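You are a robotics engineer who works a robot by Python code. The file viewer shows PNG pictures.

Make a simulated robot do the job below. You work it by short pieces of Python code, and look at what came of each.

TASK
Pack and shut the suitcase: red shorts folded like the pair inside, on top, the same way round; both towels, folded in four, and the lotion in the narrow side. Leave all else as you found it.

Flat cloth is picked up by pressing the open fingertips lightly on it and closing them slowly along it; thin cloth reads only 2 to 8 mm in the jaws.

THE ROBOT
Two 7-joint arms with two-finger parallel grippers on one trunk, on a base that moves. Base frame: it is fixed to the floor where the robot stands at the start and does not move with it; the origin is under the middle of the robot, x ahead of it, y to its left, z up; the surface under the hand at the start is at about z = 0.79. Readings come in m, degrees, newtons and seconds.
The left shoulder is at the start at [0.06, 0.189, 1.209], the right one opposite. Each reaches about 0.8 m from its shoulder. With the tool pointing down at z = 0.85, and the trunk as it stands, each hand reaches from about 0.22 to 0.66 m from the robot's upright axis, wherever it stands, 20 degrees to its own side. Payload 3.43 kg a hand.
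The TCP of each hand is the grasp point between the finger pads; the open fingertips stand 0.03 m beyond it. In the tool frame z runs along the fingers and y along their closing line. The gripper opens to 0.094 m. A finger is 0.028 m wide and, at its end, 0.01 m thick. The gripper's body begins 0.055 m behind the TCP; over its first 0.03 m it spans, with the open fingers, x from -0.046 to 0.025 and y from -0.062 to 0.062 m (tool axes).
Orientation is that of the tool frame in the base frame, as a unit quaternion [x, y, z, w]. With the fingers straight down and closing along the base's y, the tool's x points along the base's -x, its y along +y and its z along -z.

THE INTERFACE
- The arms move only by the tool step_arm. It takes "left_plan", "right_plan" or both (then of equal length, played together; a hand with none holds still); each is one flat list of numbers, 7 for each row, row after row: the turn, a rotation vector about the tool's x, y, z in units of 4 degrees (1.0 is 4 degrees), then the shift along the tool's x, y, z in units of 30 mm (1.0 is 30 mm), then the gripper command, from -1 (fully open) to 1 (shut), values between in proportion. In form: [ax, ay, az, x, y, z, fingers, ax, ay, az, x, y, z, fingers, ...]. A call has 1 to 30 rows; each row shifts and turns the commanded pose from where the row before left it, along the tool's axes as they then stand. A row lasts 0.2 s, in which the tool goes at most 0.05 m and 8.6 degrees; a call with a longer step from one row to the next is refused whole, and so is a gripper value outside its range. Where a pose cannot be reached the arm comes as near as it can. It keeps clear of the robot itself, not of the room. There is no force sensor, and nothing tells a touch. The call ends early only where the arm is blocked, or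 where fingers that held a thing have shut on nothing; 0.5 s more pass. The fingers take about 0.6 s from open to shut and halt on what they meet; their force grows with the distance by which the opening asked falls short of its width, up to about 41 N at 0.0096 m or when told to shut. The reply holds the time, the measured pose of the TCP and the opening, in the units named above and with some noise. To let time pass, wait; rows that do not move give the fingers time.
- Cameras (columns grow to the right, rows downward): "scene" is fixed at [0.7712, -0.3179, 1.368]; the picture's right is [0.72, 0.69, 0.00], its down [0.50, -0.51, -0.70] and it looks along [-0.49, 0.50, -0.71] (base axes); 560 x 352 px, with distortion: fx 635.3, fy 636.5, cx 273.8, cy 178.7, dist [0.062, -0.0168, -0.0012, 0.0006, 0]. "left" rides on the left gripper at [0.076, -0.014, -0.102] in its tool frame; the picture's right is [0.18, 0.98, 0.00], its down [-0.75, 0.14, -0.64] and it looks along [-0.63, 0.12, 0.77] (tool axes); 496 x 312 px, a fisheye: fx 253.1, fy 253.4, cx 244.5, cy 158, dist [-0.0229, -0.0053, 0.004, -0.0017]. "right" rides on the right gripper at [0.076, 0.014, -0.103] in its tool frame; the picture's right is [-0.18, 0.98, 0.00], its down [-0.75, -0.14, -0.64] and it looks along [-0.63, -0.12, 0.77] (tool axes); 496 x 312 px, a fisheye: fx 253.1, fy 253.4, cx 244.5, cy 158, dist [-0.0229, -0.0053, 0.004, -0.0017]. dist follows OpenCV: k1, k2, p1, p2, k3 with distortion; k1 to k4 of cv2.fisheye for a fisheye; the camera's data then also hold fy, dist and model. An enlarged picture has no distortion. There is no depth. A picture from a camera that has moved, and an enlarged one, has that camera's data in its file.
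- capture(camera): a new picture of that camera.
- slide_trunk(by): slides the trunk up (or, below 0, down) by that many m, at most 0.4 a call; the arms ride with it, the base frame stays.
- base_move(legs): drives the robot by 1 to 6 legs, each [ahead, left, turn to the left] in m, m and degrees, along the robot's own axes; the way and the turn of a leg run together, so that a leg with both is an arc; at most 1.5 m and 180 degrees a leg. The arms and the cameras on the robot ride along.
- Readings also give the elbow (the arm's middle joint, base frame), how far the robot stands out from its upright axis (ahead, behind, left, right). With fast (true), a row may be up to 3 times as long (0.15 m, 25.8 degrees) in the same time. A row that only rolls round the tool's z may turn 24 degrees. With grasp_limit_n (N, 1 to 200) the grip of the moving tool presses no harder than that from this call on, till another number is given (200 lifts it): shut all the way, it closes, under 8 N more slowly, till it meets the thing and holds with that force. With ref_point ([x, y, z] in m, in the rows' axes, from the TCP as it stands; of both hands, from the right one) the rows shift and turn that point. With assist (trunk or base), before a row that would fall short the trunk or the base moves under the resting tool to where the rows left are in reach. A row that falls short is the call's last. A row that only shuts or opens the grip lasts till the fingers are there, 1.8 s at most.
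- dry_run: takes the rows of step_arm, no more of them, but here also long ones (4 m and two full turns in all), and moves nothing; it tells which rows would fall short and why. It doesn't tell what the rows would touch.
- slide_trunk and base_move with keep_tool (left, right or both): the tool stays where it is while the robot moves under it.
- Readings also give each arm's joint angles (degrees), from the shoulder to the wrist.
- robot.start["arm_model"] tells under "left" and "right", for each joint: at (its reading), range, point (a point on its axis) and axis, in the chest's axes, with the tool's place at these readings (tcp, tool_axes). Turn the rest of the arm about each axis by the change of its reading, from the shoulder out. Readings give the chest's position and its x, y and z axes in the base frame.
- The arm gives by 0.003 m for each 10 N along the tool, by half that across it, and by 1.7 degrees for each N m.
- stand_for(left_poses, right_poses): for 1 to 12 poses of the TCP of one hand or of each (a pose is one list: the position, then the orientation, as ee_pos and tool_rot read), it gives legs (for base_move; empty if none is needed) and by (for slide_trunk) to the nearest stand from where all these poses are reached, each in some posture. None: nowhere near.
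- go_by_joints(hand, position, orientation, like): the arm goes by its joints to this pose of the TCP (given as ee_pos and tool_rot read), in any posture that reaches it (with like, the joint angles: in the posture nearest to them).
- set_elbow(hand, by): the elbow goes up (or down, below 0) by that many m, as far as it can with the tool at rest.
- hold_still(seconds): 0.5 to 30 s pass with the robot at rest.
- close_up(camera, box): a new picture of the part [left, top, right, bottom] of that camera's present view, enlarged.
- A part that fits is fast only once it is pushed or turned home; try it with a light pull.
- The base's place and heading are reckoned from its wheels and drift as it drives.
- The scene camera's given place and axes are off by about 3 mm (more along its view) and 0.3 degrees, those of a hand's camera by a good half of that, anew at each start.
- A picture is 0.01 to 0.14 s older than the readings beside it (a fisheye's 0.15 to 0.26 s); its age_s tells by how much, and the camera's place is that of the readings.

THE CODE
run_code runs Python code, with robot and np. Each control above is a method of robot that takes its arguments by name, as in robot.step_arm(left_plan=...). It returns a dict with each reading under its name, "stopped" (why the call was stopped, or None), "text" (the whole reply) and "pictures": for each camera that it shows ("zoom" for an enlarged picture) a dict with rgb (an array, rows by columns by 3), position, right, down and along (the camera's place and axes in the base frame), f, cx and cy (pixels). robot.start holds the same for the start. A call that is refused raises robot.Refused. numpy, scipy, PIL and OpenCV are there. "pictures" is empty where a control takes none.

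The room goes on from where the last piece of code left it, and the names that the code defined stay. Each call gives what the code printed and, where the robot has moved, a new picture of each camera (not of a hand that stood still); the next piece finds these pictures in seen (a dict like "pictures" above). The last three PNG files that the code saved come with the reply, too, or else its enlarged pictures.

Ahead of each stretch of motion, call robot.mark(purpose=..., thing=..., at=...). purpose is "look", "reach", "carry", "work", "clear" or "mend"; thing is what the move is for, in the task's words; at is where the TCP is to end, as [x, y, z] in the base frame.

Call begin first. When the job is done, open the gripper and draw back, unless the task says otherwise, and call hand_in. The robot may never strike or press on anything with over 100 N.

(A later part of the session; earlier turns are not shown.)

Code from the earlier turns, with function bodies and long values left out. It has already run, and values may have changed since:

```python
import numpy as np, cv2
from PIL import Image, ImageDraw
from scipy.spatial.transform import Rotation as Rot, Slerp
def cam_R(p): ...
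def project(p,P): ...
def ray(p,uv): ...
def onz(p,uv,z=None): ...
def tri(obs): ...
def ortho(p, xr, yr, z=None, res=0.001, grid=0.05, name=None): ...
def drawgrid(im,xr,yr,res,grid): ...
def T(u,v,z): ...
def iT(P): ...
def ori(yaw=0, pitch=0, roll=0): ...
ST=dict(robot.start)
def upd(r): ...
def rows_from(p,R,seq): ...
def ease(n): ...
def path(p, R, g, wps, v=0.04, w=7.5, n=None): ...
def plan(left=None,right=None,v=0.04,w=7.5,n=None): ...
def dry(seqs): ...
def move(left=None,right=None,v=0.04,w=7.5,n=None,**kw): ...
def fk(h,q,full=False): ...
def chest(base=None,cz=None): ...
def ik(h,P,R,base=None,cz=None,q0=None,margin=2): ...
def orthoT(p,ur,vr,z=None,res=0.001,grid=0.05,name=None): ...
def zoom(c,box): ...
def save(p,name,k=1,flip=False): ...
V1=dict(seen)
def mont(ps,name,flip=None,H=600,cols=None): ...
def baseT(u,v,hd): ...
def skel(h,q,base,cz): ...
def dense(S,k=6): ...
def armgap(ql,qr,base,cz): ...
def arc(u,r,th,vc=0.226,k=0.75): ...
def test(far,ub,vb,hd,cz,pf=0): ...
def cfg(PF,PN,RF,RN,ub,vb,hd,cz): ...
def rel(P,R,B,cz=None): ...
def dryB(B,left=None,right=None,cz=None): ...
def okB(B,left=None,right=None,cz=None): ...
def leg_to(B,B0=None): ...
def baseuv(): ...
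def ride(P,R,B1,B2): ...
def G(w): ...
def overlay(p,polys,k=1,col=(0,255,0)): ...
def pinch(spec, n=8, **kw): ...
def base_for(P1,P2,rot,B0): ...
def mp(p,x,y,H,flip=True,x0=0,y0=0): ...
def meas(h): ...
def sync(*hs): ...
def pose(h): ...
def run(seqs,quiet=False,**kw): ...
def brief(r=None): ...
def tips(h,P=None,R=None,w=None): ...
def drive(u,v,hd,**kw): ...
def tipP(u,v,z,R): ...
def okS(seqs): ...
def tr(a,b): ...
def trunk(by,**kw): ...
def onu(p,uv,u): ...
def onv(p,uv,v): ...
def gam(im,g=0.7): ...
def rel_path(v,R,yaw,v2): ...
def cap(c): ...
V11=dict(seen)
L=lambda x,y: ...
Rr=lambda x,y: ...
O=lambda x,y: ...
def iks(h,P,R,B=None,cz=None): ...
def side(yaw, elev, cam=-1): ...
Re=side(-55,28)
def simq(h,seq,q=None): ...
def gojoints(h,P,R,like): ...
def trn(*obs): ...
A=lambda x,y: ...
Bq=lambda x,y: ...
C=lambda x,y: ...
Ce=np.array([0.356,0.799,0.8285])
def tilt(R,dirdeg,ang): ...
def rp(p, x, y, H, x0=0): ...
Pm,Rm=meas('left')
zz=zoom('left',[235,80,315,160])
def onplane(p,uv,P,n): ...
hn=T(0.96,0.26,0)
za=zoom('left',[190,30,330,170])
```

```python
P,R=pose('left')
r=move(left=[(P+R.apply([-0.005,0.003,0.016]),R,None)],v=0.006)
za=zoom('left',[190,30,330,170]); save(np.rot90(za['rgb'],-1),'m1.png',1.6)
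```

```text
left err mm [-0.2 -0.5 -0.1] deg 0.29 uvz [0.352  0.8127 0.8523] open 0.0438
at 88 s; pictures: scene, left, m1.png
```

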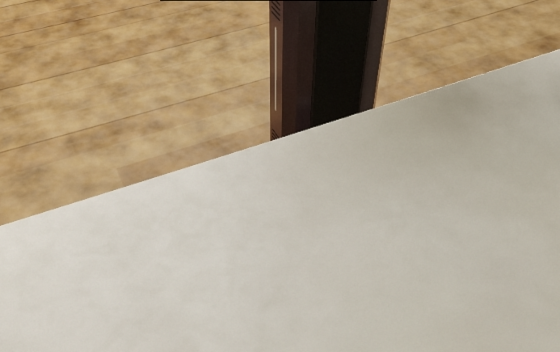

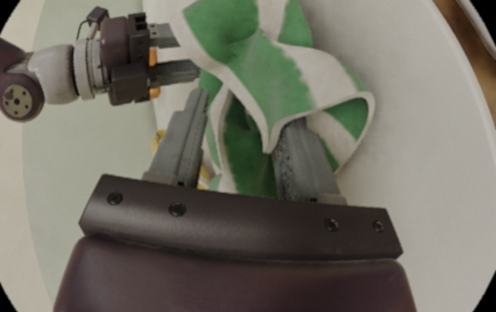

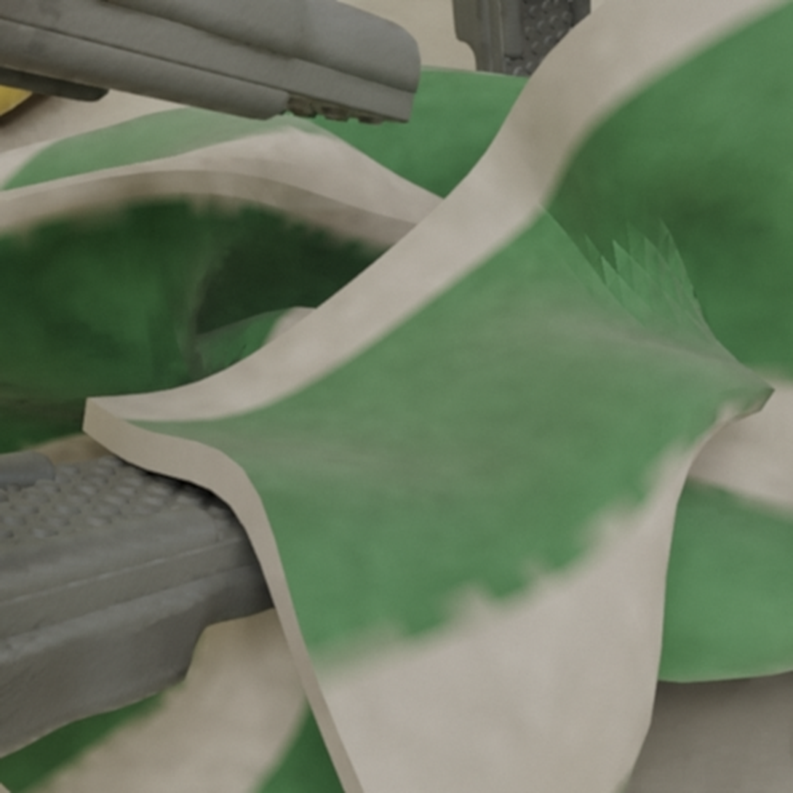

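```python
P,R=pose('left')
r=pinch({'left':R.apply([0,0,0.004])*[1,1,0],'right':T(-0.008,-0.002,-0.0005)},n=8)
za=zoom('left',[190,40,310,160]); zb=zoom('right',[180,40,300,160]); mont([np.rot90(za['rgb'],-1),zb],'m1.png',[0,1],H=620)
```

```text
left err mm [-0.1 -0.3 -0. ] deg 0.18 uvz [0.3541 0.81   0.8524] open 0.0071
right err mm [2.4 0.8 4. ] deg 0.35 uvz [0.4596 0.6666 0.8249] open 0.0072
at 90 s; pictures: scene, right, left, m1.png
```

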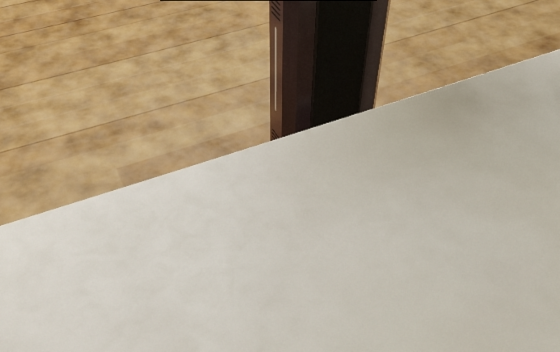

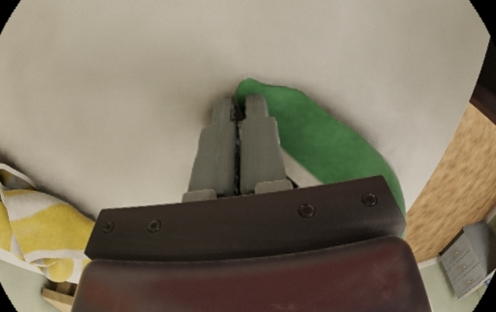

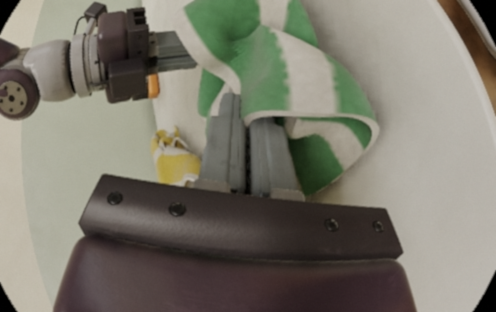

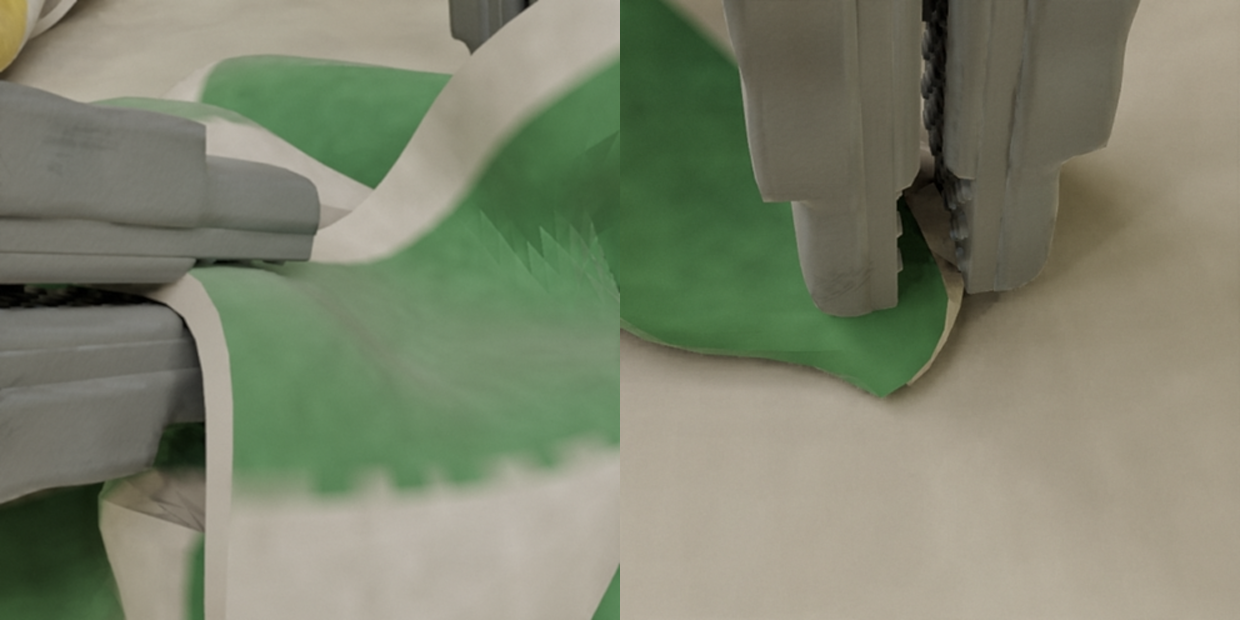

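```python
RLh=side(-48,32); RRh=ori(28,8)
wl=[(tipP(0.372,0.788,0.88,Re),Re,None),(tipP(0.39,0.78,1.02,RLh),RLh,None)]
wr=[(tipP(0.455,0.655,0.85,ori(92)),ori(92),None),(tipP(0.40,0.555,1.02,RRh),RRh,None)]
sq=plan(left=wl,right=wr,v=0.025,w=8); s=okS(sq); print(s,len(sq['left']))
if s=='OK':
    robot.mark(purpose='work',thing='green towel, lift by two corners and spread',at=list(map(float,tipP(0.39,0.78,1.30,RLh))))
    run(sq); brief()
```

```text
OK 12
left err mm [-0.3 -0.3 -0.9] deg 0.24 uvz [0.3727 0.7986 1.035 ] open 0.0071
right err mm [ 0.  -0.5  0.1] deg 0.23 uvz [0.3963 0.5525 1.0498] open 0.0023
left uvz [0.3727 0.7986 1.035 ] open 0.0071 J [38.2, 42.8, 28.4, 117.3, -81.7, -58.7, 79.8]
right uvz [0.3963 0.5525 1.0498] open 0.0023 J [-25.6, 40.4, 0.7, 121.0, 0.5, 9.6, -2.0]
t 92.9 base [-0.0092, 0.5706, np.float64(0.95)] chest z 1.2825 stopped None
at 93 s; pictures: scene, right, left
```

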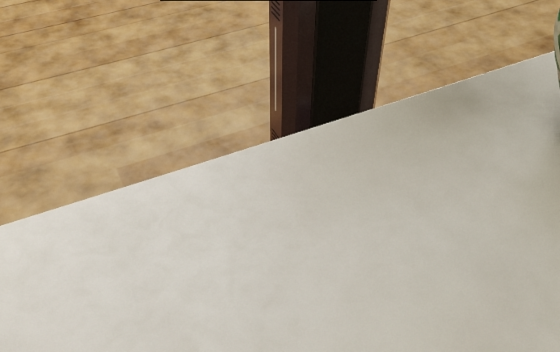

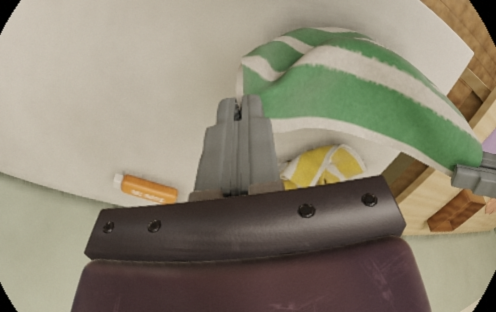

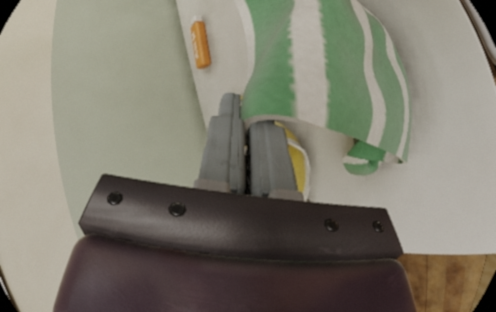

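```python
V13=dict(seen)
zb=zoom('right',[200,40,300,140]); zb2=zoom('right',[400,110,495,205]); za=zoom('left',[170,0,330,160]); mont([zb,zb2,np.rot90(za['rgb'],-1)],'m1.png',[1,1,0],H=560)
pts=[(272,131),(300,128),(330,127),(360,131),(390,141),(420,156),(452,171)]
Q=onu(V13['right'],pts,0.398); print(Q.round(3)); print(np.linalg.norm(np.diff(Q,axis=0),axis=1).sum())
```

```text
[[0.398 0.57  1.033]
 [0.398 0.591 1.024]
 [0.398 0.617 1.013]
 [0.398 0.649 1.006]
 [0.398 0.686 1.006]
 [0.398 0.729 1.012]
 [0.398 0.797 1.017]]
0.23230788995068646
at 94 s; pictures: m1.png
```

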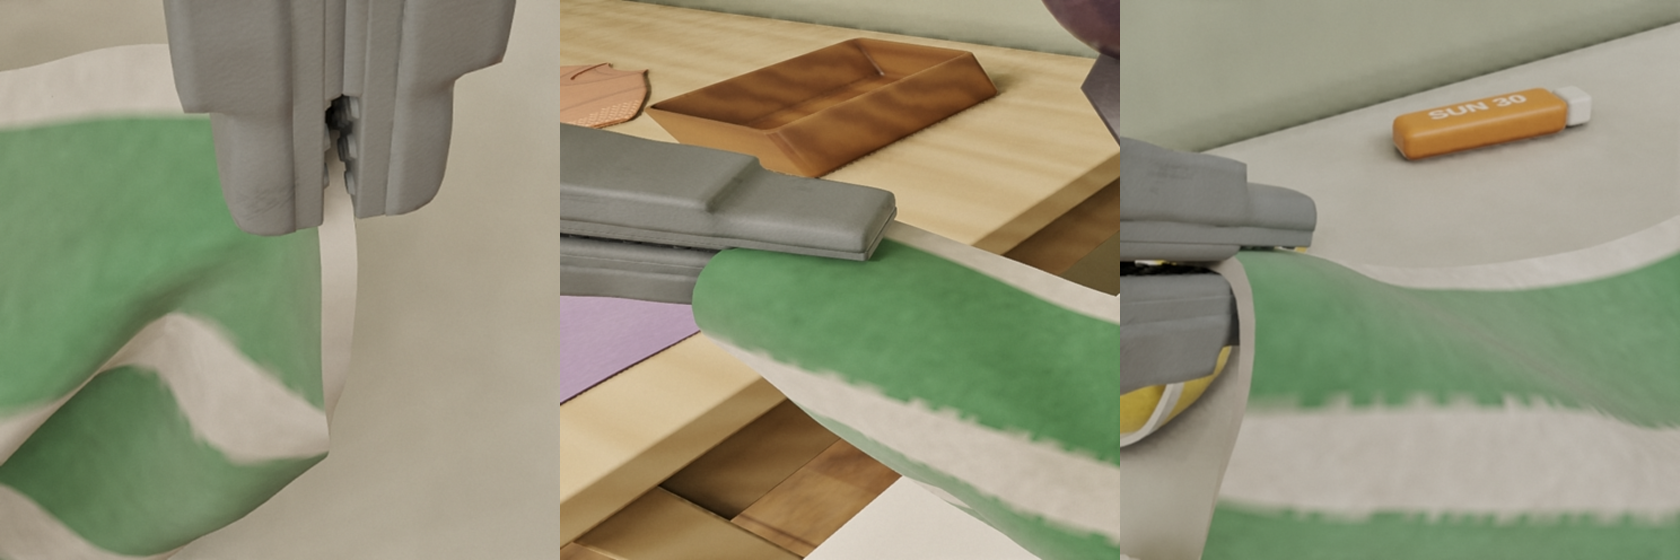

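```python
wl=[(tipP(0.41,0.78,1.19,RLh),RLh,None)]; wr=[(tipP(0.41,0.553,1.19,ori(28,14)),ori(28,14),None)]
sq=plan(left=wl,right=wr,v=0.04); s=okS(sq); print(s,len(sq['left']))
if s=='OK':
    run(sq); trunk(0.125); brief()
```

```text
OK 6
left err mm [-0.7 -1.3 -0.7] deg 0.22 uvz [0.3922 0.7976 1.2052] open 0.0071
right err mm [-0.3 -0.6 -0.2] deg 0.16 uvz [0.4033 0.549  1.2189] open 0.0023
trunk 1.4087 stopped None
left uvz [0.3924 0.7981 1.3291] open 0.0071 J [35.7, 17.1, 12.3, 131.0, -96.8, -58.2, 112.9]
right uvz [0.4038 0.5497 1.3426] open 0.0023 J [-24.3, 19.1, -7.6, 123.2, 1.5, 31.4, -4.1]
t 98.1 base [-0.0092, 0.5706, np.float64(0.95)] chest z 1.4087 stopped None
at 98 s; pictures: scene, right, left
```

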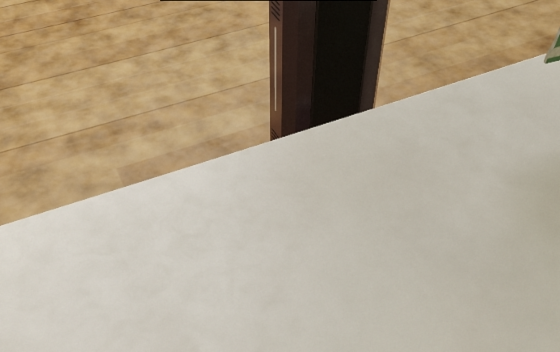

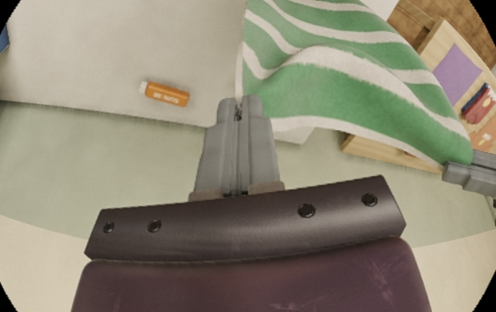

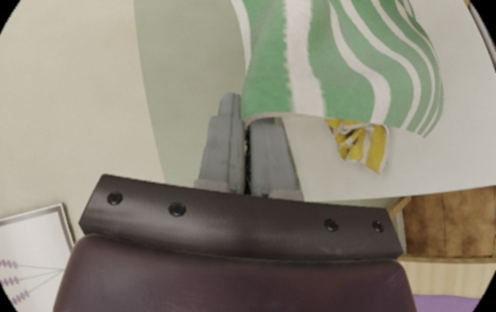

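```python
robot.mark(purpose='carry',thing='green towel, to the clear middle of the table',at=list(map(float,T(0.49,0.43,1.33))))
r=drive(0.085,0.21,0.95); brief()
```

```text
leg [ 0.088 -0.362  0.003] now [0.0831, 0.198, np.float64(0.05)] dt 3.1 stopped None
left uvz [0.4851 0.422  1.3302] open 0.0071 J [35.7, 17.1, 12.2, 131.0, -96.8, -58.2, 113.0]
right uvz [0.4939 0.1735 1.3432] open 0.0023 J [-24.3, 19.0, -7.6, 123.1, 1.5, 31.5, -4.1]
t 101.2 base [0.0831, 0.198, np.float64(0.05)] chest z 1.4089 stopped None
at 101 s; pictures: scene, right, left
```

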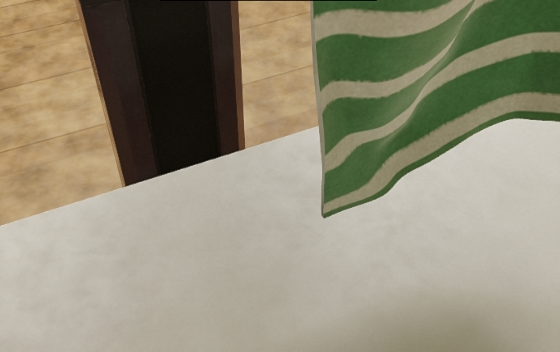

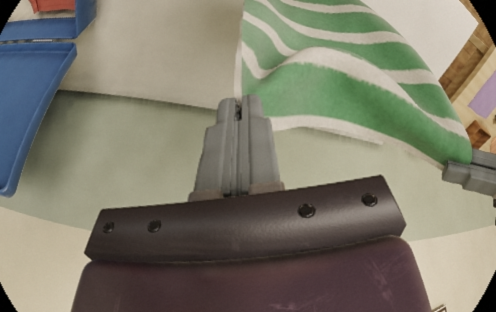

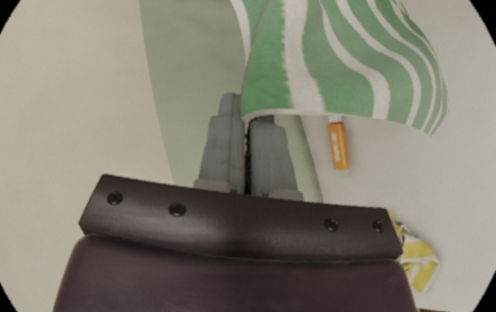

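```python
V14=dict(seen)
za=zoom('left',[350,0,470,150]); zc=zoom('scene',[300,80,559,240]); mont([np.rot90(za['rgb'],-1),zc],'m1.png',[0,0],H=600)
for u in (0.46,0.48,0.50): print(u,onu(V14['scene'],[(323.5,217),(397,183),(515,118),(559,120)],u).round(3).tolist(), onu(V14['left'],(431,135),u).round(3))
print(onv(V14['scene'],[(323.5,217),(325,165),(321,97),(316,28)],0.172).round(3)); print(onv(V14['left'],[(431,135),(381,118),(327,114),(295,113)],0.425).round(3))
```

```text
0.46 [[0.46, 0.21, 0.865], [0.46, 0.299, 0.877], [0.46, 0.443, 0.915], [0.46, 0.516, 0.886]] [0.46  0.457 1.123]
0.48 [[0.48, 0.198, 0.892], [0.48, 0.282, 0.903], [0.48, 0.418, 0.939], [0.48, 0.487, 0.911]] [0.48  0.463 1.058]
0.5 [[0.5, 0.185, 0.918], [0.5, 0.264, 0.929], [0.5, 0.393, 0.964], [0.5, 0.458, 0.937]] [0.5   0.469 0.992]
[[0.521 0.172 0.947]
 [0.517 0.172 1.007]
 [0.503 0.172 1.067]
 [0.49  0.172 1.119]]
[[0.354 0.425 1.469]
 [0.501 0.425 1.156]
 [0.418 0.425 1.345]
 [0.411 0.425 1.364]]
at 104 s; pictures: m1.png
```

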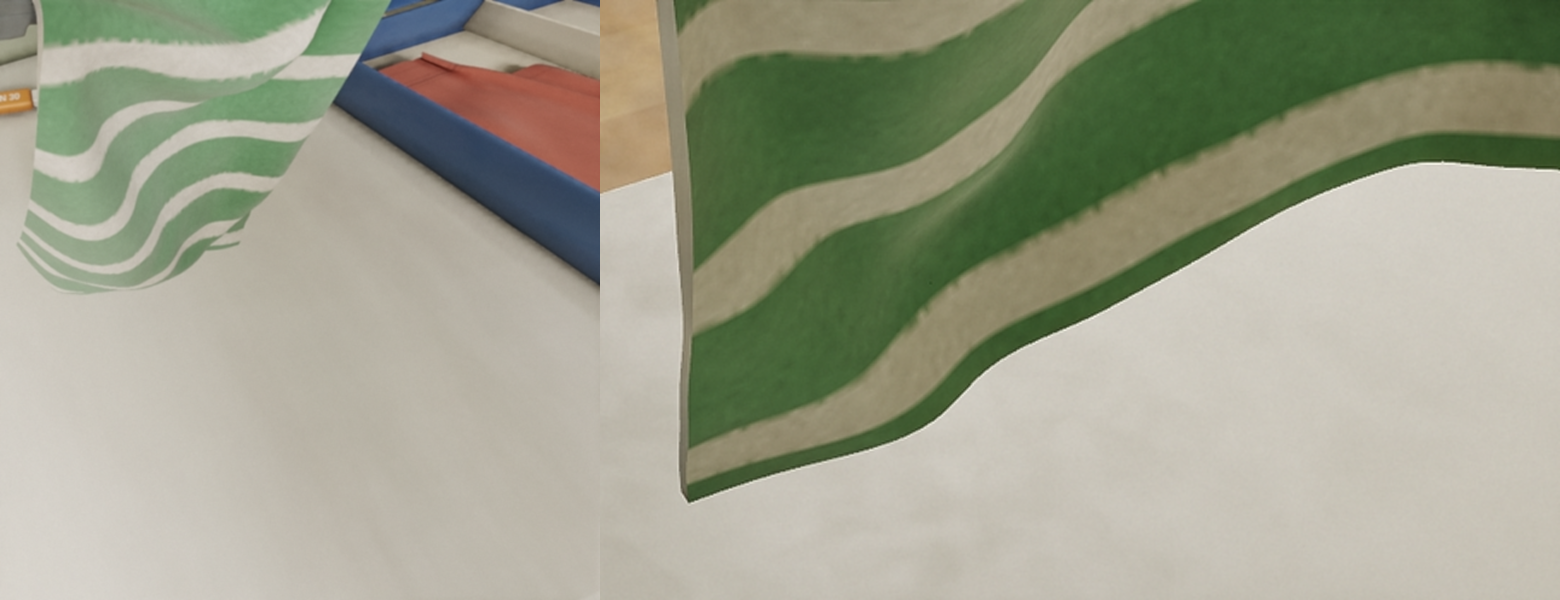

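```python
za=zoom('left',[405,85,460,140]); zc=zoom('scene',[305,150,385,230]); zb=zoom('right',[230,0,330,80]); mont([np.rot90(za['rgb'],-1),gam(zc['rgb']),zb],'m1.png',[0,0,1],H=600)
```

```text
at 104 s; pictures: none, as the robot has not moved
```

View /workdir/runs/start0/m1.png

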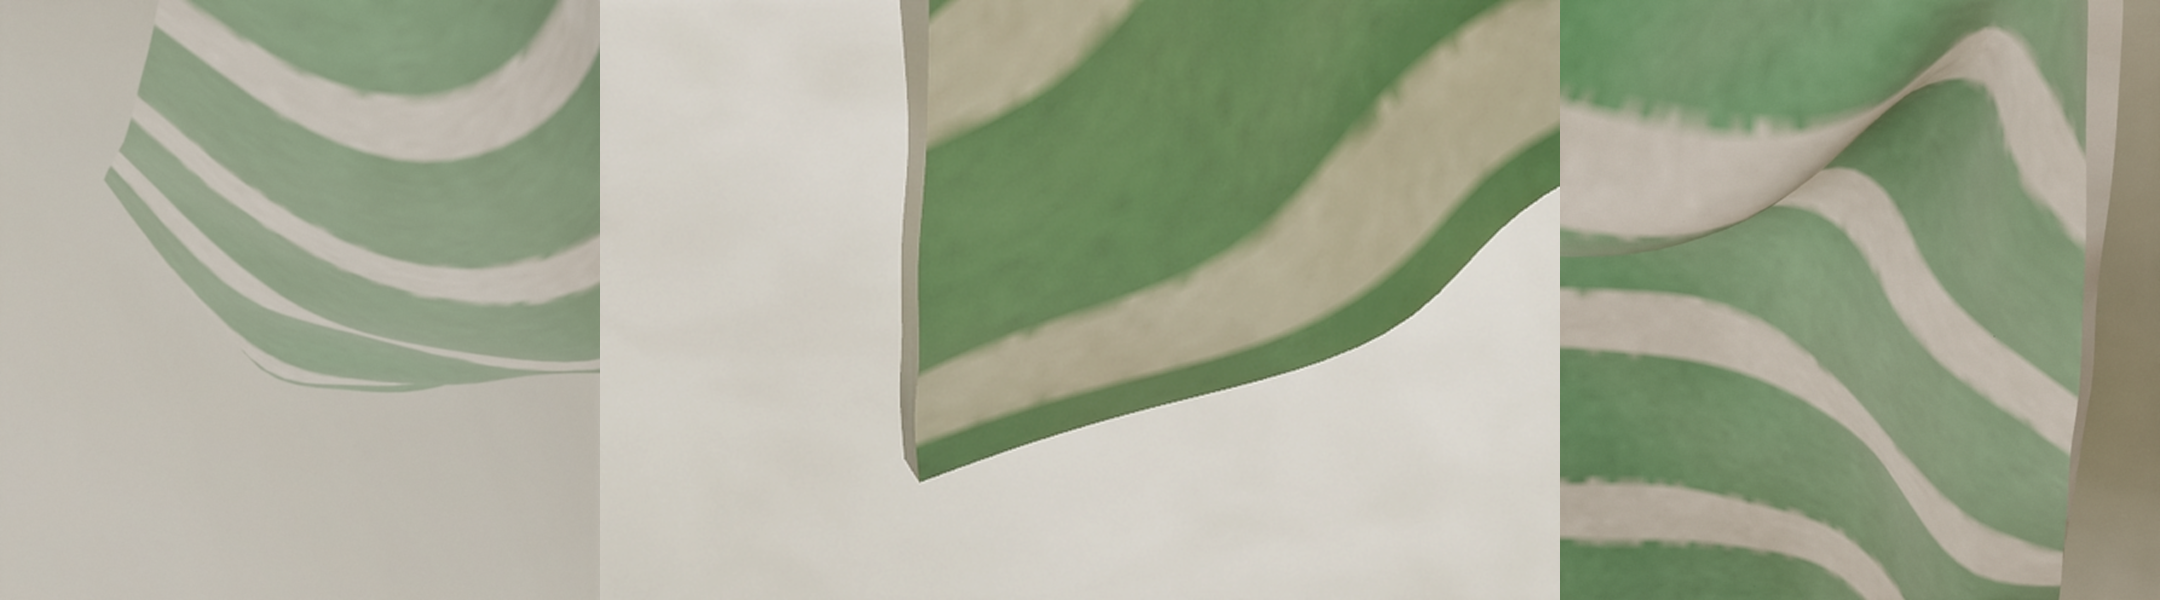

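```python
def tipT(h): P,R=meas(h); return iT(P+R.apply([0,0,0.03]))
print(tipT('left'),tipT('right'))
B0=ST['robot x, y, heading']
vL,vR=0.408,0.180
RL1=side(-48,32); RR1=ori(28,10)
UZ=[(0.575,1.215),(0.575,1.19),(0.46,1.085),(0.355,0.975)]
UZ2=[(0.43,0.945),(0.50,0.875),(0.555,0.815)]
print(okB(B0,left=[(tipP(u+0.005,vL,z,RL1),RL1) for u,z in UZ+UZ2],right=[(tipP(u,vR,z,RR1),RR1) for u,z in UZ+UZ2],cz=1.31))
```

```text
[0.50190944 0.40302066 1.3142639 ] [0.50026291 0.17690074 1.31408227]
OK
at 104 s; pictures: scene
```

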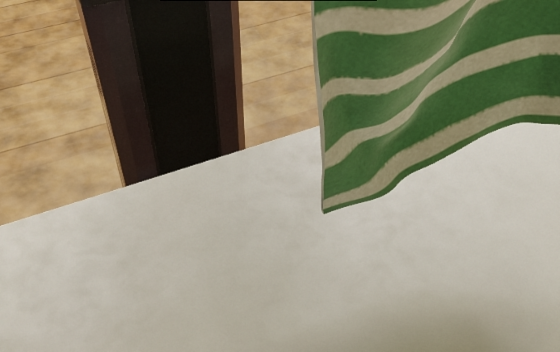

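```python
robot.mark(purpose='work',thing='green towel, lay down and fold in half',at=list(map(float,T(0.54,0.43,0.83))))
trunk(-0.09)
UZ=[(0.565,1.222),(0.578,1.205),(0.565,1.18),(0.46,1.085),(0.355,0.975)]
sq=plan(left=[(tipP(u+0.005,vL,z,RL1),RL1,None) for u,z in UZ],right=[(tipP(u,vR,z,RR1),RR1,None) for u,z in UZ],v=0.022); s=okS(sq); print(s,len(sq['left']))
if s=='OK':
    run(sq); brief()
```

```text
trunk 1.3193 stopped None
OK 21
left err mm [-0.4 -0.6 -0.6] deg 0.24 uvz [0.3426 0.4263 0.9903] open 0.0071
right err mm [-0.7 -1.8 -0.7] deg 0.31 uvz [0.3497 0.1758 1.0038] open 0.0023
left uvz [0.3426 0.4263 0.9903] open 0.0071 J [62.9, 53.9, 41.1, 113.5, -91.2, -52.1, 55.8]
right uvz [0.3497 0.1758 1.0038] open 0.0023 J [-40.1, 7.9, 66.7, 103.7, 16.9, -8.4, -4.4]
t 112.1 base [0.0831, 0.198, np.float64(0.05)] chest z 1.309 stopped None
at 112 s; pictures: scene, right, left
```

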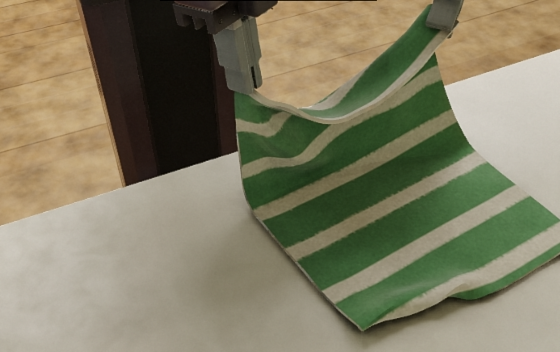

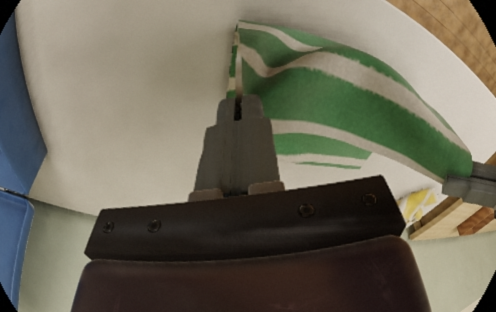

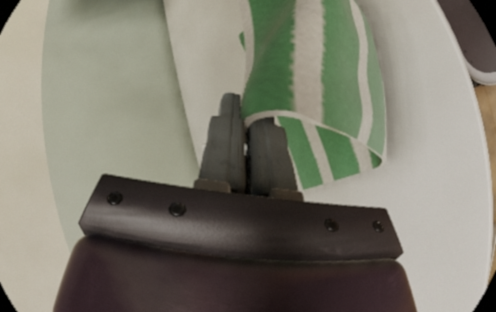

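```python
V15=dict(seen)
zc=zoom('scene',[220,100,559,351])
a=orthoT([V15['scene'],zc],(0.25,0.68),(0.08,0.55),z=0.794,res=0.0006)
b=orthoT([V15['right']],(0.25,0.68),(0.08,0.55),z=0.794,res=0.0006)
Image.fromarray(np.hstack([a,b])).save('o1.png')
print(tipT('left'),tipT('right'))
t=tips('right'); print(onu(V15['scene'],(243,92),0.352), project(V15['scene'],T(*tipT('right'))),project(V15['scene'],T(*tipT('left'))))
zz=zoom('scene',[200,30,320,150]); zz2=zoom('scene',[390,0,490,80]); mont([overlay(zz,tips('right'),1.5),overlay(zz2,tips('left'),1.5)],'m1.png',H=500)
```

```text
[0.35952807 0.40737363 0.97435791] [0.35440868 0.17808052 0.97425498]
[0.352      0.1687341  0.96618032] [252.17512971  84.50069103] [443.40932184  32.49739654]
at 112 s; pictures: o1.png, m1.png
```

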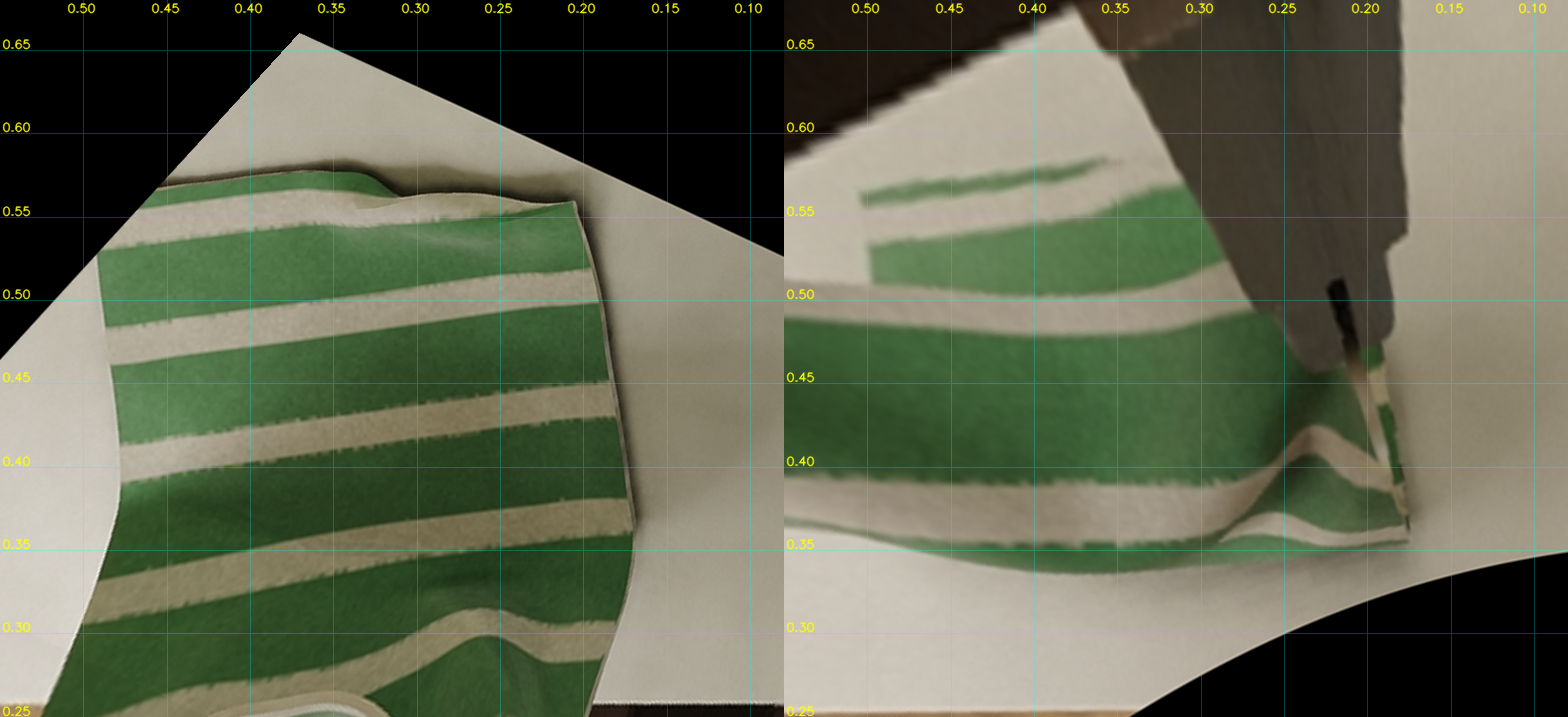

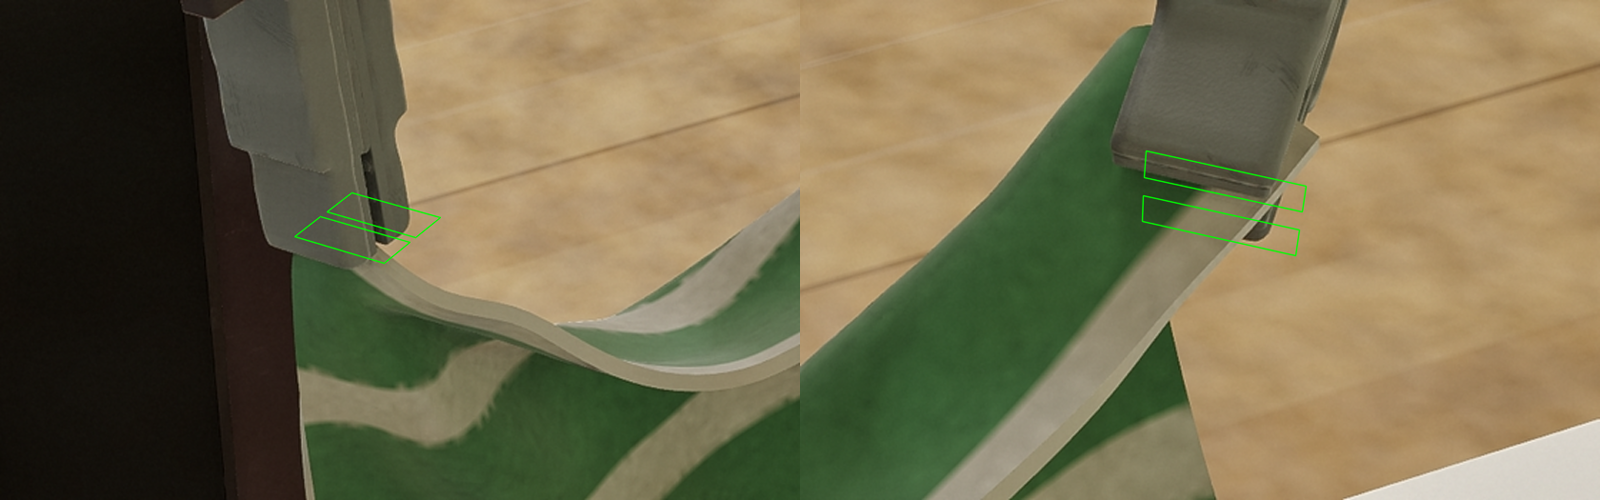

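```python
zz=zoom('scene',[320,250,490,351]); save(zz,'m1.png',2.4)
```

```text
at 112 s; pictures: m1.png
```

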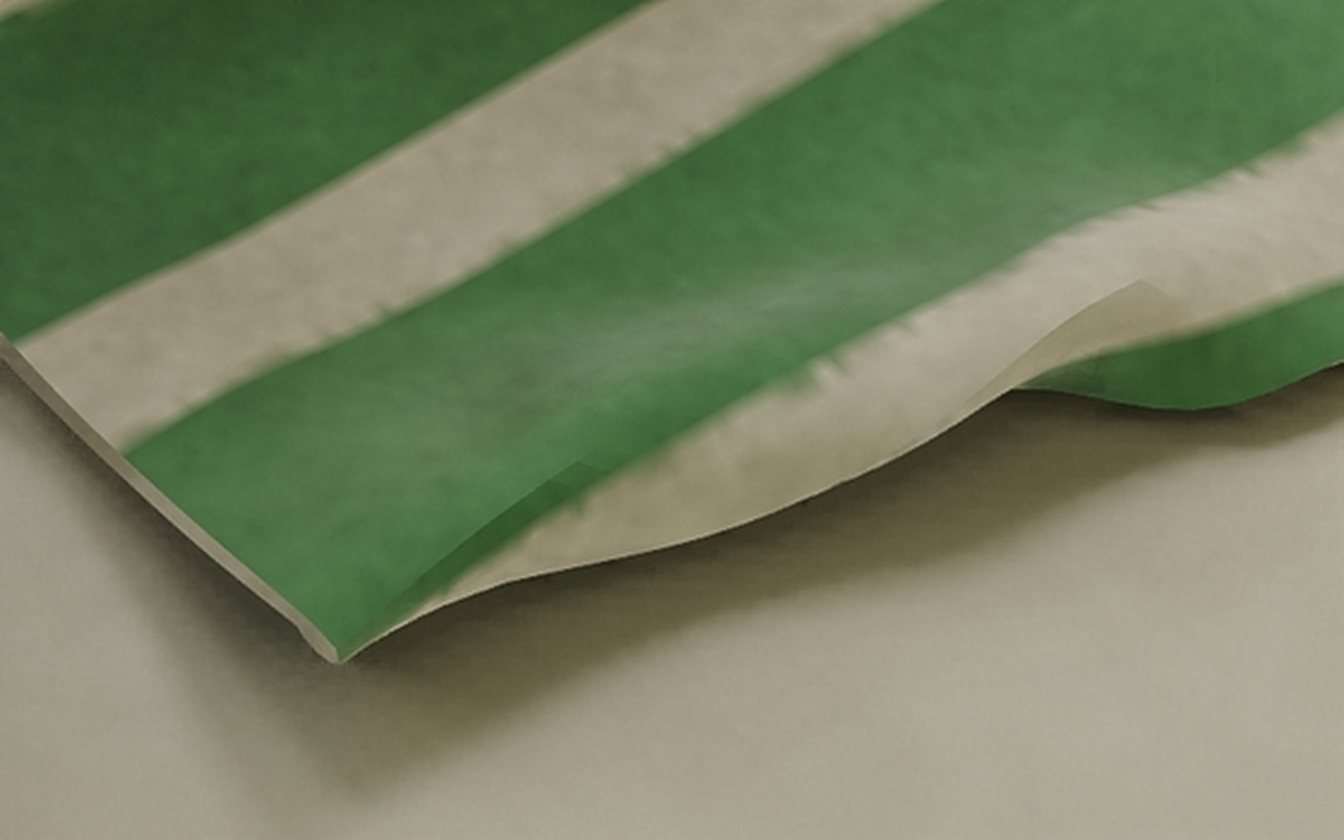

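```python
RL2=side(-41,30); RR2=ori(35,10)
wl=[(tipP(0.425,0.445,0.952,RL1),RL1,None),(tipP(0.50,0.468,0.892,RL2),RL2,None),(tipP(0.545,0.476,0.84,RL2),RL2,None),(tipP(0.559,0.478,0.816,RL2),RL2,None)]
wr=[(tipP(0.44,0.195,0.952,RR1),RR1,None),(tipP(0.525,0.213,0.895,RR2),RR2,None),(tipP(0.573,0.219,0.843,RR2),RR2,None),(tipP(0.587,0.221,0.82,RR2),RR2,None)]
sq=plan(left=wl,right=wr,v=0.024); s=okS(sq); print(s,len(sq['left']))
if s=='OK':
    run(sq); brief()
    zc=zoom('scene',[220,100,559,351]); a=orthoT([zc],(0.25,0.68),(0.08,0.55),z=0.80,res=0.0006,name='o1.png')
```

```text
OK 14
left err mm [ 1.   0.7 -1.2] deg 0.32 uvz [0.5403 0.4958 0.8298] open 0.0071
right err mm [ 1.8 -2.4 -0.4] deg 0.43 uvz [0.5845 0.2156 0.8491] open 0.0023
left uvz [0.5403 0.4958 0.8298] open 0.0071 J [40.1, 95.3, 17.9, 63.1, -83.5, -59.8, 94.1]
right uvz [0.5845 0.2156 0.8491] open 0.0023 J [-23.9, 76.7, 23.2, 55.9, 6.3, 14.3, -16.9]
t 116.3 base [0.0831, 0.198, np.float64(0.05)] chest z 1.3091 stopped None
at 116 s; pictures: scene, right, left, o1.png
```

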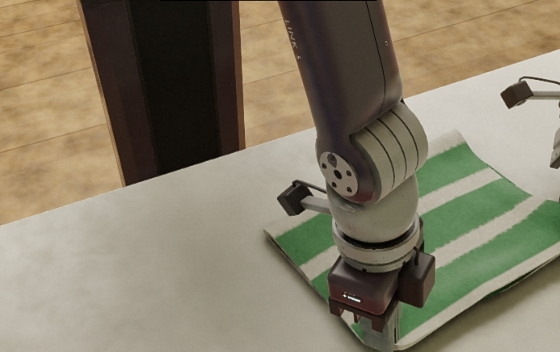

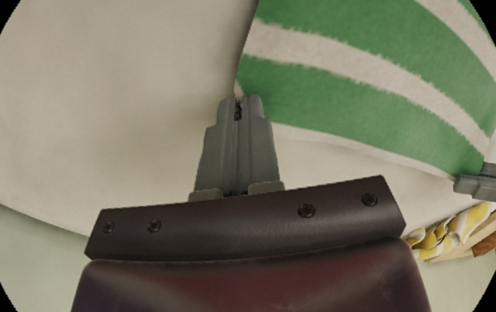

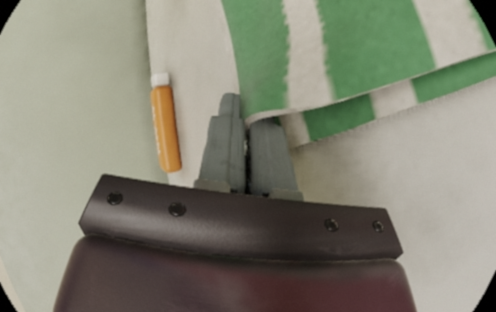

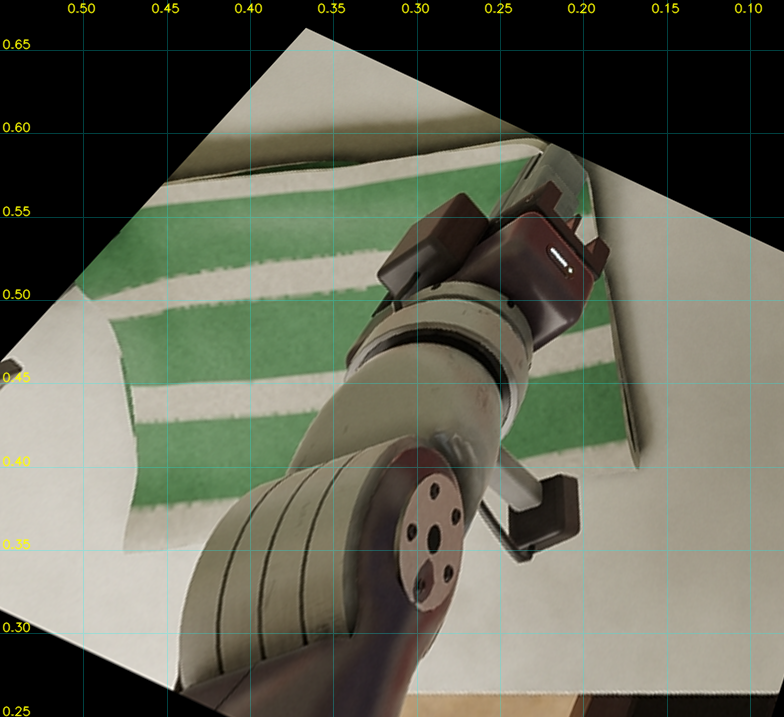

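```python
dL=np.array([np.cos(np.radians(-41)),np.sin(np.radians(-41)),0]); c=np.array([0.559,0.478,0.816])
wl=[(tipP(*(c+[0,0,0.008]),RL2),RL2,G(0.03)),(tipP(*(c-0.045*dL+[0,0,0.008]),RL2),RL2,G(0.034))]
wr=[(tipP(0.589,0.218,0.823,RR2),RR2,G(0.03)),(tipP(0.595,0.208,0.86,RR2),RR2,G(0.034))]
a=plan(left=wl,right=wr,v=0.012,n=7)
for mid in (ori(-5,35,-15),):
    b={'left':path(*a['left'][-1],[(T(0.47,0.50,0.93),mid,G(0.05)),(T(0.40,0.42,1.04),ori(0,5),G(0.06))],w=8,n=14),'right':path(*a['right'][-1],[(T(0.46,0.17,1.04),ori(90,0),G(0.06))],w=8,n=14)}
    sq={h:a[h]+b[h] for h in a}; s=okS(sq); print(s)
print('table corner R',iT(onz(V1['right'],mp(V1['right'],1420,678,936),0.79)))
print('leg foot L',iT(onz(V11['left'],(275,6),0.0)))
for x in simq('left',sq['left'])[::3]: print(x)
```

```text
OK
table corner R [ 0.26200573 -0.91433417  0.79      ]
leg foot L [0.29072943 0.92834535 0.        ]
[40.0, 95.0, 17.0, 63.0, -84.0, -59.0, 95.0, 0.0]
[44.0, 94.0, 18.0, 65.0, -87.0, -60.0, 94.0, 0.0]
[48.0, 94.0, 18.0, 65.0, -91.0, -60.0, 94.0, 0.0]
[46.0, 80.0, 25.0, 76.0, -85.0, -52.0, 73.0, 0.0]
[42.0, 64.0, 35.0, 86.0, -73.0, -45.0, 44.0, 0.0]
[37.0, 47.0, 47.0, 94.0, -54.0, -40.0, 14.0, 0.0]
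[18.0, 23.0, 48.0, 112.0, -32.0, -17.0, 13.0, 0.0]
at 116 s; pictures: scene
```

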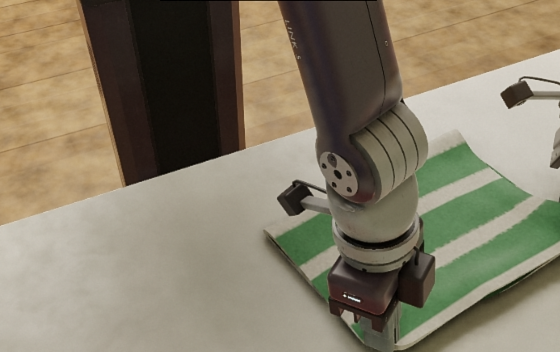

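```python
B0=ST['robot x, y, heading']; B2=baseT(0.14,0.04,52)
pl,pr=ride(T(0.41,0.329,1.0),ori(7),B2,B0),ride(T(0.56,0.33,1.0),ori(187),B2,B0); print(iT(pl[0]),iT(pr[0]))
print(okB(B2,left=[(T(0.41,0.329,z),ori(7)) for z in (1.0,0.82,1.05)],right=[(T(0.45,0.1,1.0),ori(140)),(T(0.55,0.346,0.82),ori(187)),(T(0.55,0.346,1.05),ori(187))]))
b={'left':path(*a['left'][-1],[(T(0.48,0.47,0.93),ori(-15,35,-10),G(0.05)),(pl[0],pl[1],G(0.06))],w=8,n=17),'right':path(*a['right'][-1],[(T(0.58,0.10,0.97),ori(90),G(0.05)),(pr[0],pr[1],G(0.06))],w=8,n=17)}
sq={h:a[h]+b[h] for h in a}; s=okS(sq); print(s)
if s=='OK':
    robot.mark(purpose='clear',thing='green towel',at=list(map(float,pl[0])))
    run(sq); brief()
    zc=zoom('scene',[220,100,559,351]); a_=orthoT([zc],(0.25,0.68),(0.08,0.55),z=0.80,res=0.0006,name='o1.png')
```

```text
[0.47705832 0.16351129 1.        ] [0.57029195 0.04600176 1.        ]
l:1, 2, 3 joint 5 at its end (1 is at the sh 0.022
n=24 l:23, 24 the arm can't take that pose from  0.041
at 116 s; pictures: scene
```

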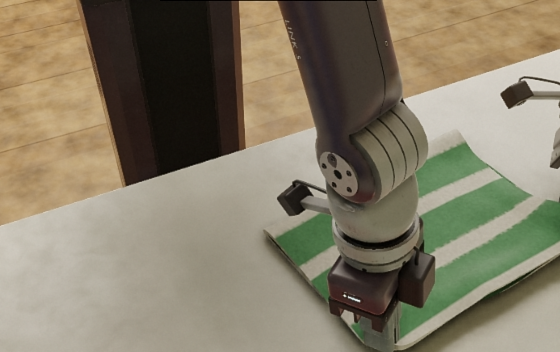

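```python
def fkw(h,q,B=None,cz=None):
    c,Rc=chest(B,cz); P,A=fk(h,q); return Rc.apply(P)+c,Rc*Rot.from_matrix(A)
def jwps(h,qa,qb,P1,R1,g0,g1,P0=None,R0=None,k=10,lead=None):
    # waypoints along a joint blend, corrected to start and end exactly at the given poses; lead: per-joint time warp exponent
    qa=np.array(qa,float); qb=np.array(qb,float); lead=np.ones(7) if lead is None else np.array(lead,float)
    Pa,Ra=fkw(h,qa); Pb,Rb_=fkw(h,qb); P0=Pa if P0 is None else P0; R0=Ra if R0 is None else R0
    da,db=P0-Pa,P1-Pb; ra,rb=(R0*Ra.inv()).as_rotvec(),(R1*Rb_.inv()).as_rotvec(); out=[]
    for t in np.linspace(0,1,k+1)[1:]:
        s=np.where(lead>=1,t**lead,1-(1-t)**(1/lead)); P,R=fkw(h,qa+(qb-qa)*s)
        out.append((P+da*(1-t)+db*t,Rot.from_rotvec(ra*(1-t)+rb*t)*R,g0+(g1-g0)*t))
    return out
qa=ik('left',*a['left'][-1][:2])[0]; qb=ik('left',*pl,q0=[-30,50,10,110,0,10,0])[0]; print(qa.round(),qb.round())
for lead in ([1,.6,1,.7,.6,1.5,.6],[1,.6,1,.7,.5,2,.5],[1,1,1,1,1,1,1]):
    w=jwps('left',qa,qb,*pl,G(0.034),G(0.06),*a['left'][-1][:2],lead=lead)
    n=max(17,len(path(*a['left'][-1],w,w=8)))
    b={'left':path(*a['left'][-1],w,w=8,n=n),'right':path(*a['right'][-1],[(T(0.58,0.10,0.97),ori(90),G(0.05)),(pr[0],pr[1],G(0.06))],w=8,n=n)}
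    sq={h:a[h]+b[h] for h in a}; s=okS(sq); print(lead,n,s,[iT(x[0]).round(2).tolist() for x in w[::2]])
    if s=='OK': break
```

```text
[ 48.  94.  18.  65. -91. -60.  94.] [-34.  54.   6. 101.   0.  19. -12.]
[1, 0.6, 1, 0.7, 0.6, 1.5, 0.6] 19 OK [[0.57, 0.52, 0.87], [0.66, 0.49, 0.93], [0.68, 0.4, 0.97], [0.64, 0.3, 0.99], [0.54, 0.2, 0.99]]
at 116 s; pictures: scene
```

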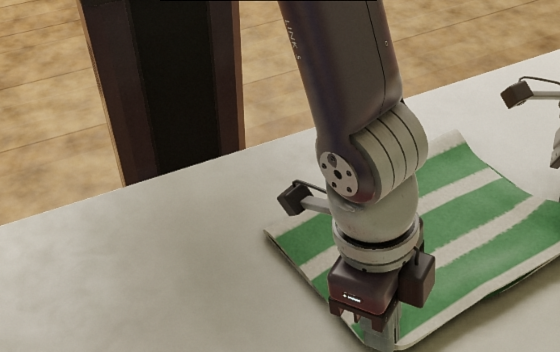

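```python
w0=w; Pa=a['left'][-1][0]
for mix in (0.2,0.45,0.7,1.0):
    w=[]
    for i,(P,R,g) in enumerate(w0):
        t=(i+1)/len(w0); Q=Pa+(pl[0]-Pa)*t; Q[2]=P[2]; w.append((Q+(P-Q)*mix,R,g))
    n=max(17,len(path(*a['left'][-1],w,w=8)))
    b={'left':path(*a['left'][-1],w,w=8,n=n),'right':path(*a['right'][-1],[(T(0.58,0.10,0.97),ori(90),G(0.05)),(pr[0],pr[1],G(0.06))],w=8,n=n)}
    sq={h:a[h]+b[h] for h in a}; s=okS(sq); print(mix,n,s)
    if s=='OK': break
if s=='OK':
    robot.mark(purpose='clear',thing='green towel',at=list(map(float,pl[0])))
    run(sq); brief()
    zc=zoom('scene',[220,100,559,351]); a_=orthoT([zc],(0.25,0.68),(0.08,0.55),z=0.80,res=0.0006,name='o1.png')
```

```text
0.2 18 n=25 l:23, 24 the arm can't take that pose from  0.007
0.45 18 n=25 l:24, 25 joint 5, 7 at its end (1 is at the 0.026
0.7 18 n=25 l:23, 24, 25 joint 5, 7 at its end (1 is at the 0.009
1.0 19 OK
left err mm [ 0.7  0.7 -1.7] deg 0.42 uvz [0.4777 0.1643 0.9983] open 0.0611
right err mm [ 0.7 -2.2  0.7] deg 0.28 uvz [0.571  0.0438 1.0007] open 0.0583
left uvz [0.4777 0.1643 0.9983] open 0.0611 J [-34.4, 46.4, 21.6, 91.8, -1.1, 20.1, -10.0]
right uvz [0.571  0.0438 1.0007] open 0.0583 J [-4.3, 44.3, 29.5, 79.6, -0.6, 26.2, -129.8]
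t 123.2 base [0.0831, 0.198, np.float64(0.05)] chest z 1.3092 stopped None
at 123 s; pictures: scene, right, left, o1.png
```

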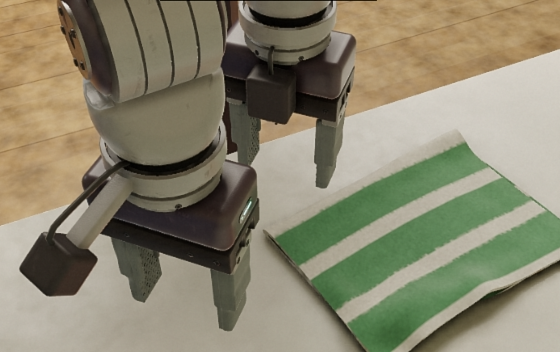

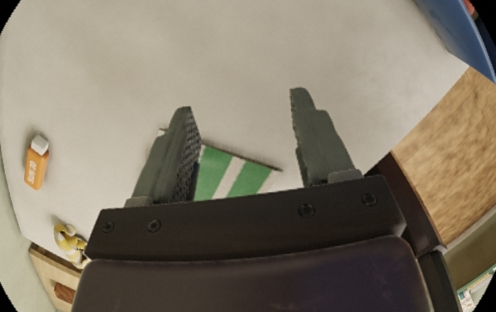

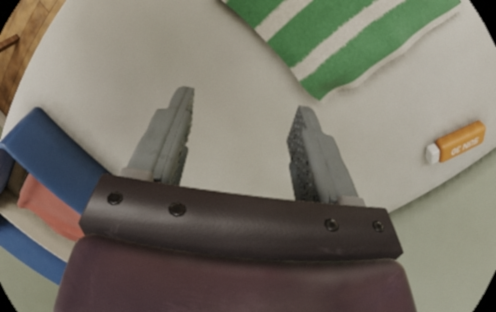

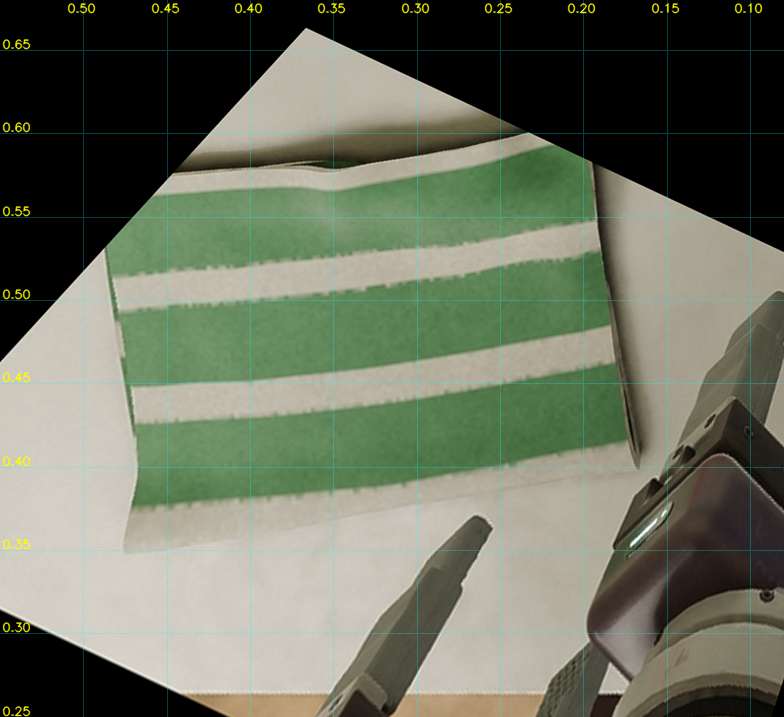

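```python
robot.mark(purpose='reach',thing='green towel, middle line for the second fold',at=list(map(float,T(0.555,0.348,0.825))))
r=drive(0.14,0.04,52)
if not r['stopped']:
    sq=plan(left=[(T(0.415,0.327,0.89),ori(8),G(0.064))],right=[(T(0.555,0.347,0.89),ori(188),G(0.064))],v=0.03); s=okS(sq); print(s)
    if s=='OK': run(sq)
brief()
V16={c:cap(c) for c in('left','right','scene')}
a_=orthoT([V16['left']],(0.30,0.68),(0.12,0.55),z=0.80,res=0.0006); b_=orthoT([V16['right']],(0.30,0.68),(0.12,0.55),z=0.80,res=0.0006)
Image.fromarray(np.hstack([a_,b_])).save('o1.png')
```

```text
leg [-1.9000e-02 -1.7300e-01  5.1953e+01] now [0.142, 0.0436, np.float64(51.05)] dt 2.6 stopped None
OK
left err mm [-0.7  0.5  0. ] deg 0.34 uvz [0.4143 0.3275 0.89  ] open 0.0641
right err mm [-0.9  0.   0.4] deg 0.44 uvz [0.5541 0.347  0.8904] open 0.0623
left uvz [0.4143 0.3275 0.89  ] open 0.0641 J [-33.9, 63.8, 23.7, 79.4, -1.0, 12.9, -8.7]
right uvz [0.5541 0.347  0.8904] open 0.0623 J [-7.9, 65.3, 27.8, 63.9, -0.5, 23.1, -128.1]
t 127.4 base [0.1418, 0.0437, np.float64(51.05)] chest z 1.3092 stopped None
at 127 s; pictures: scene, right, left, o1.png
```

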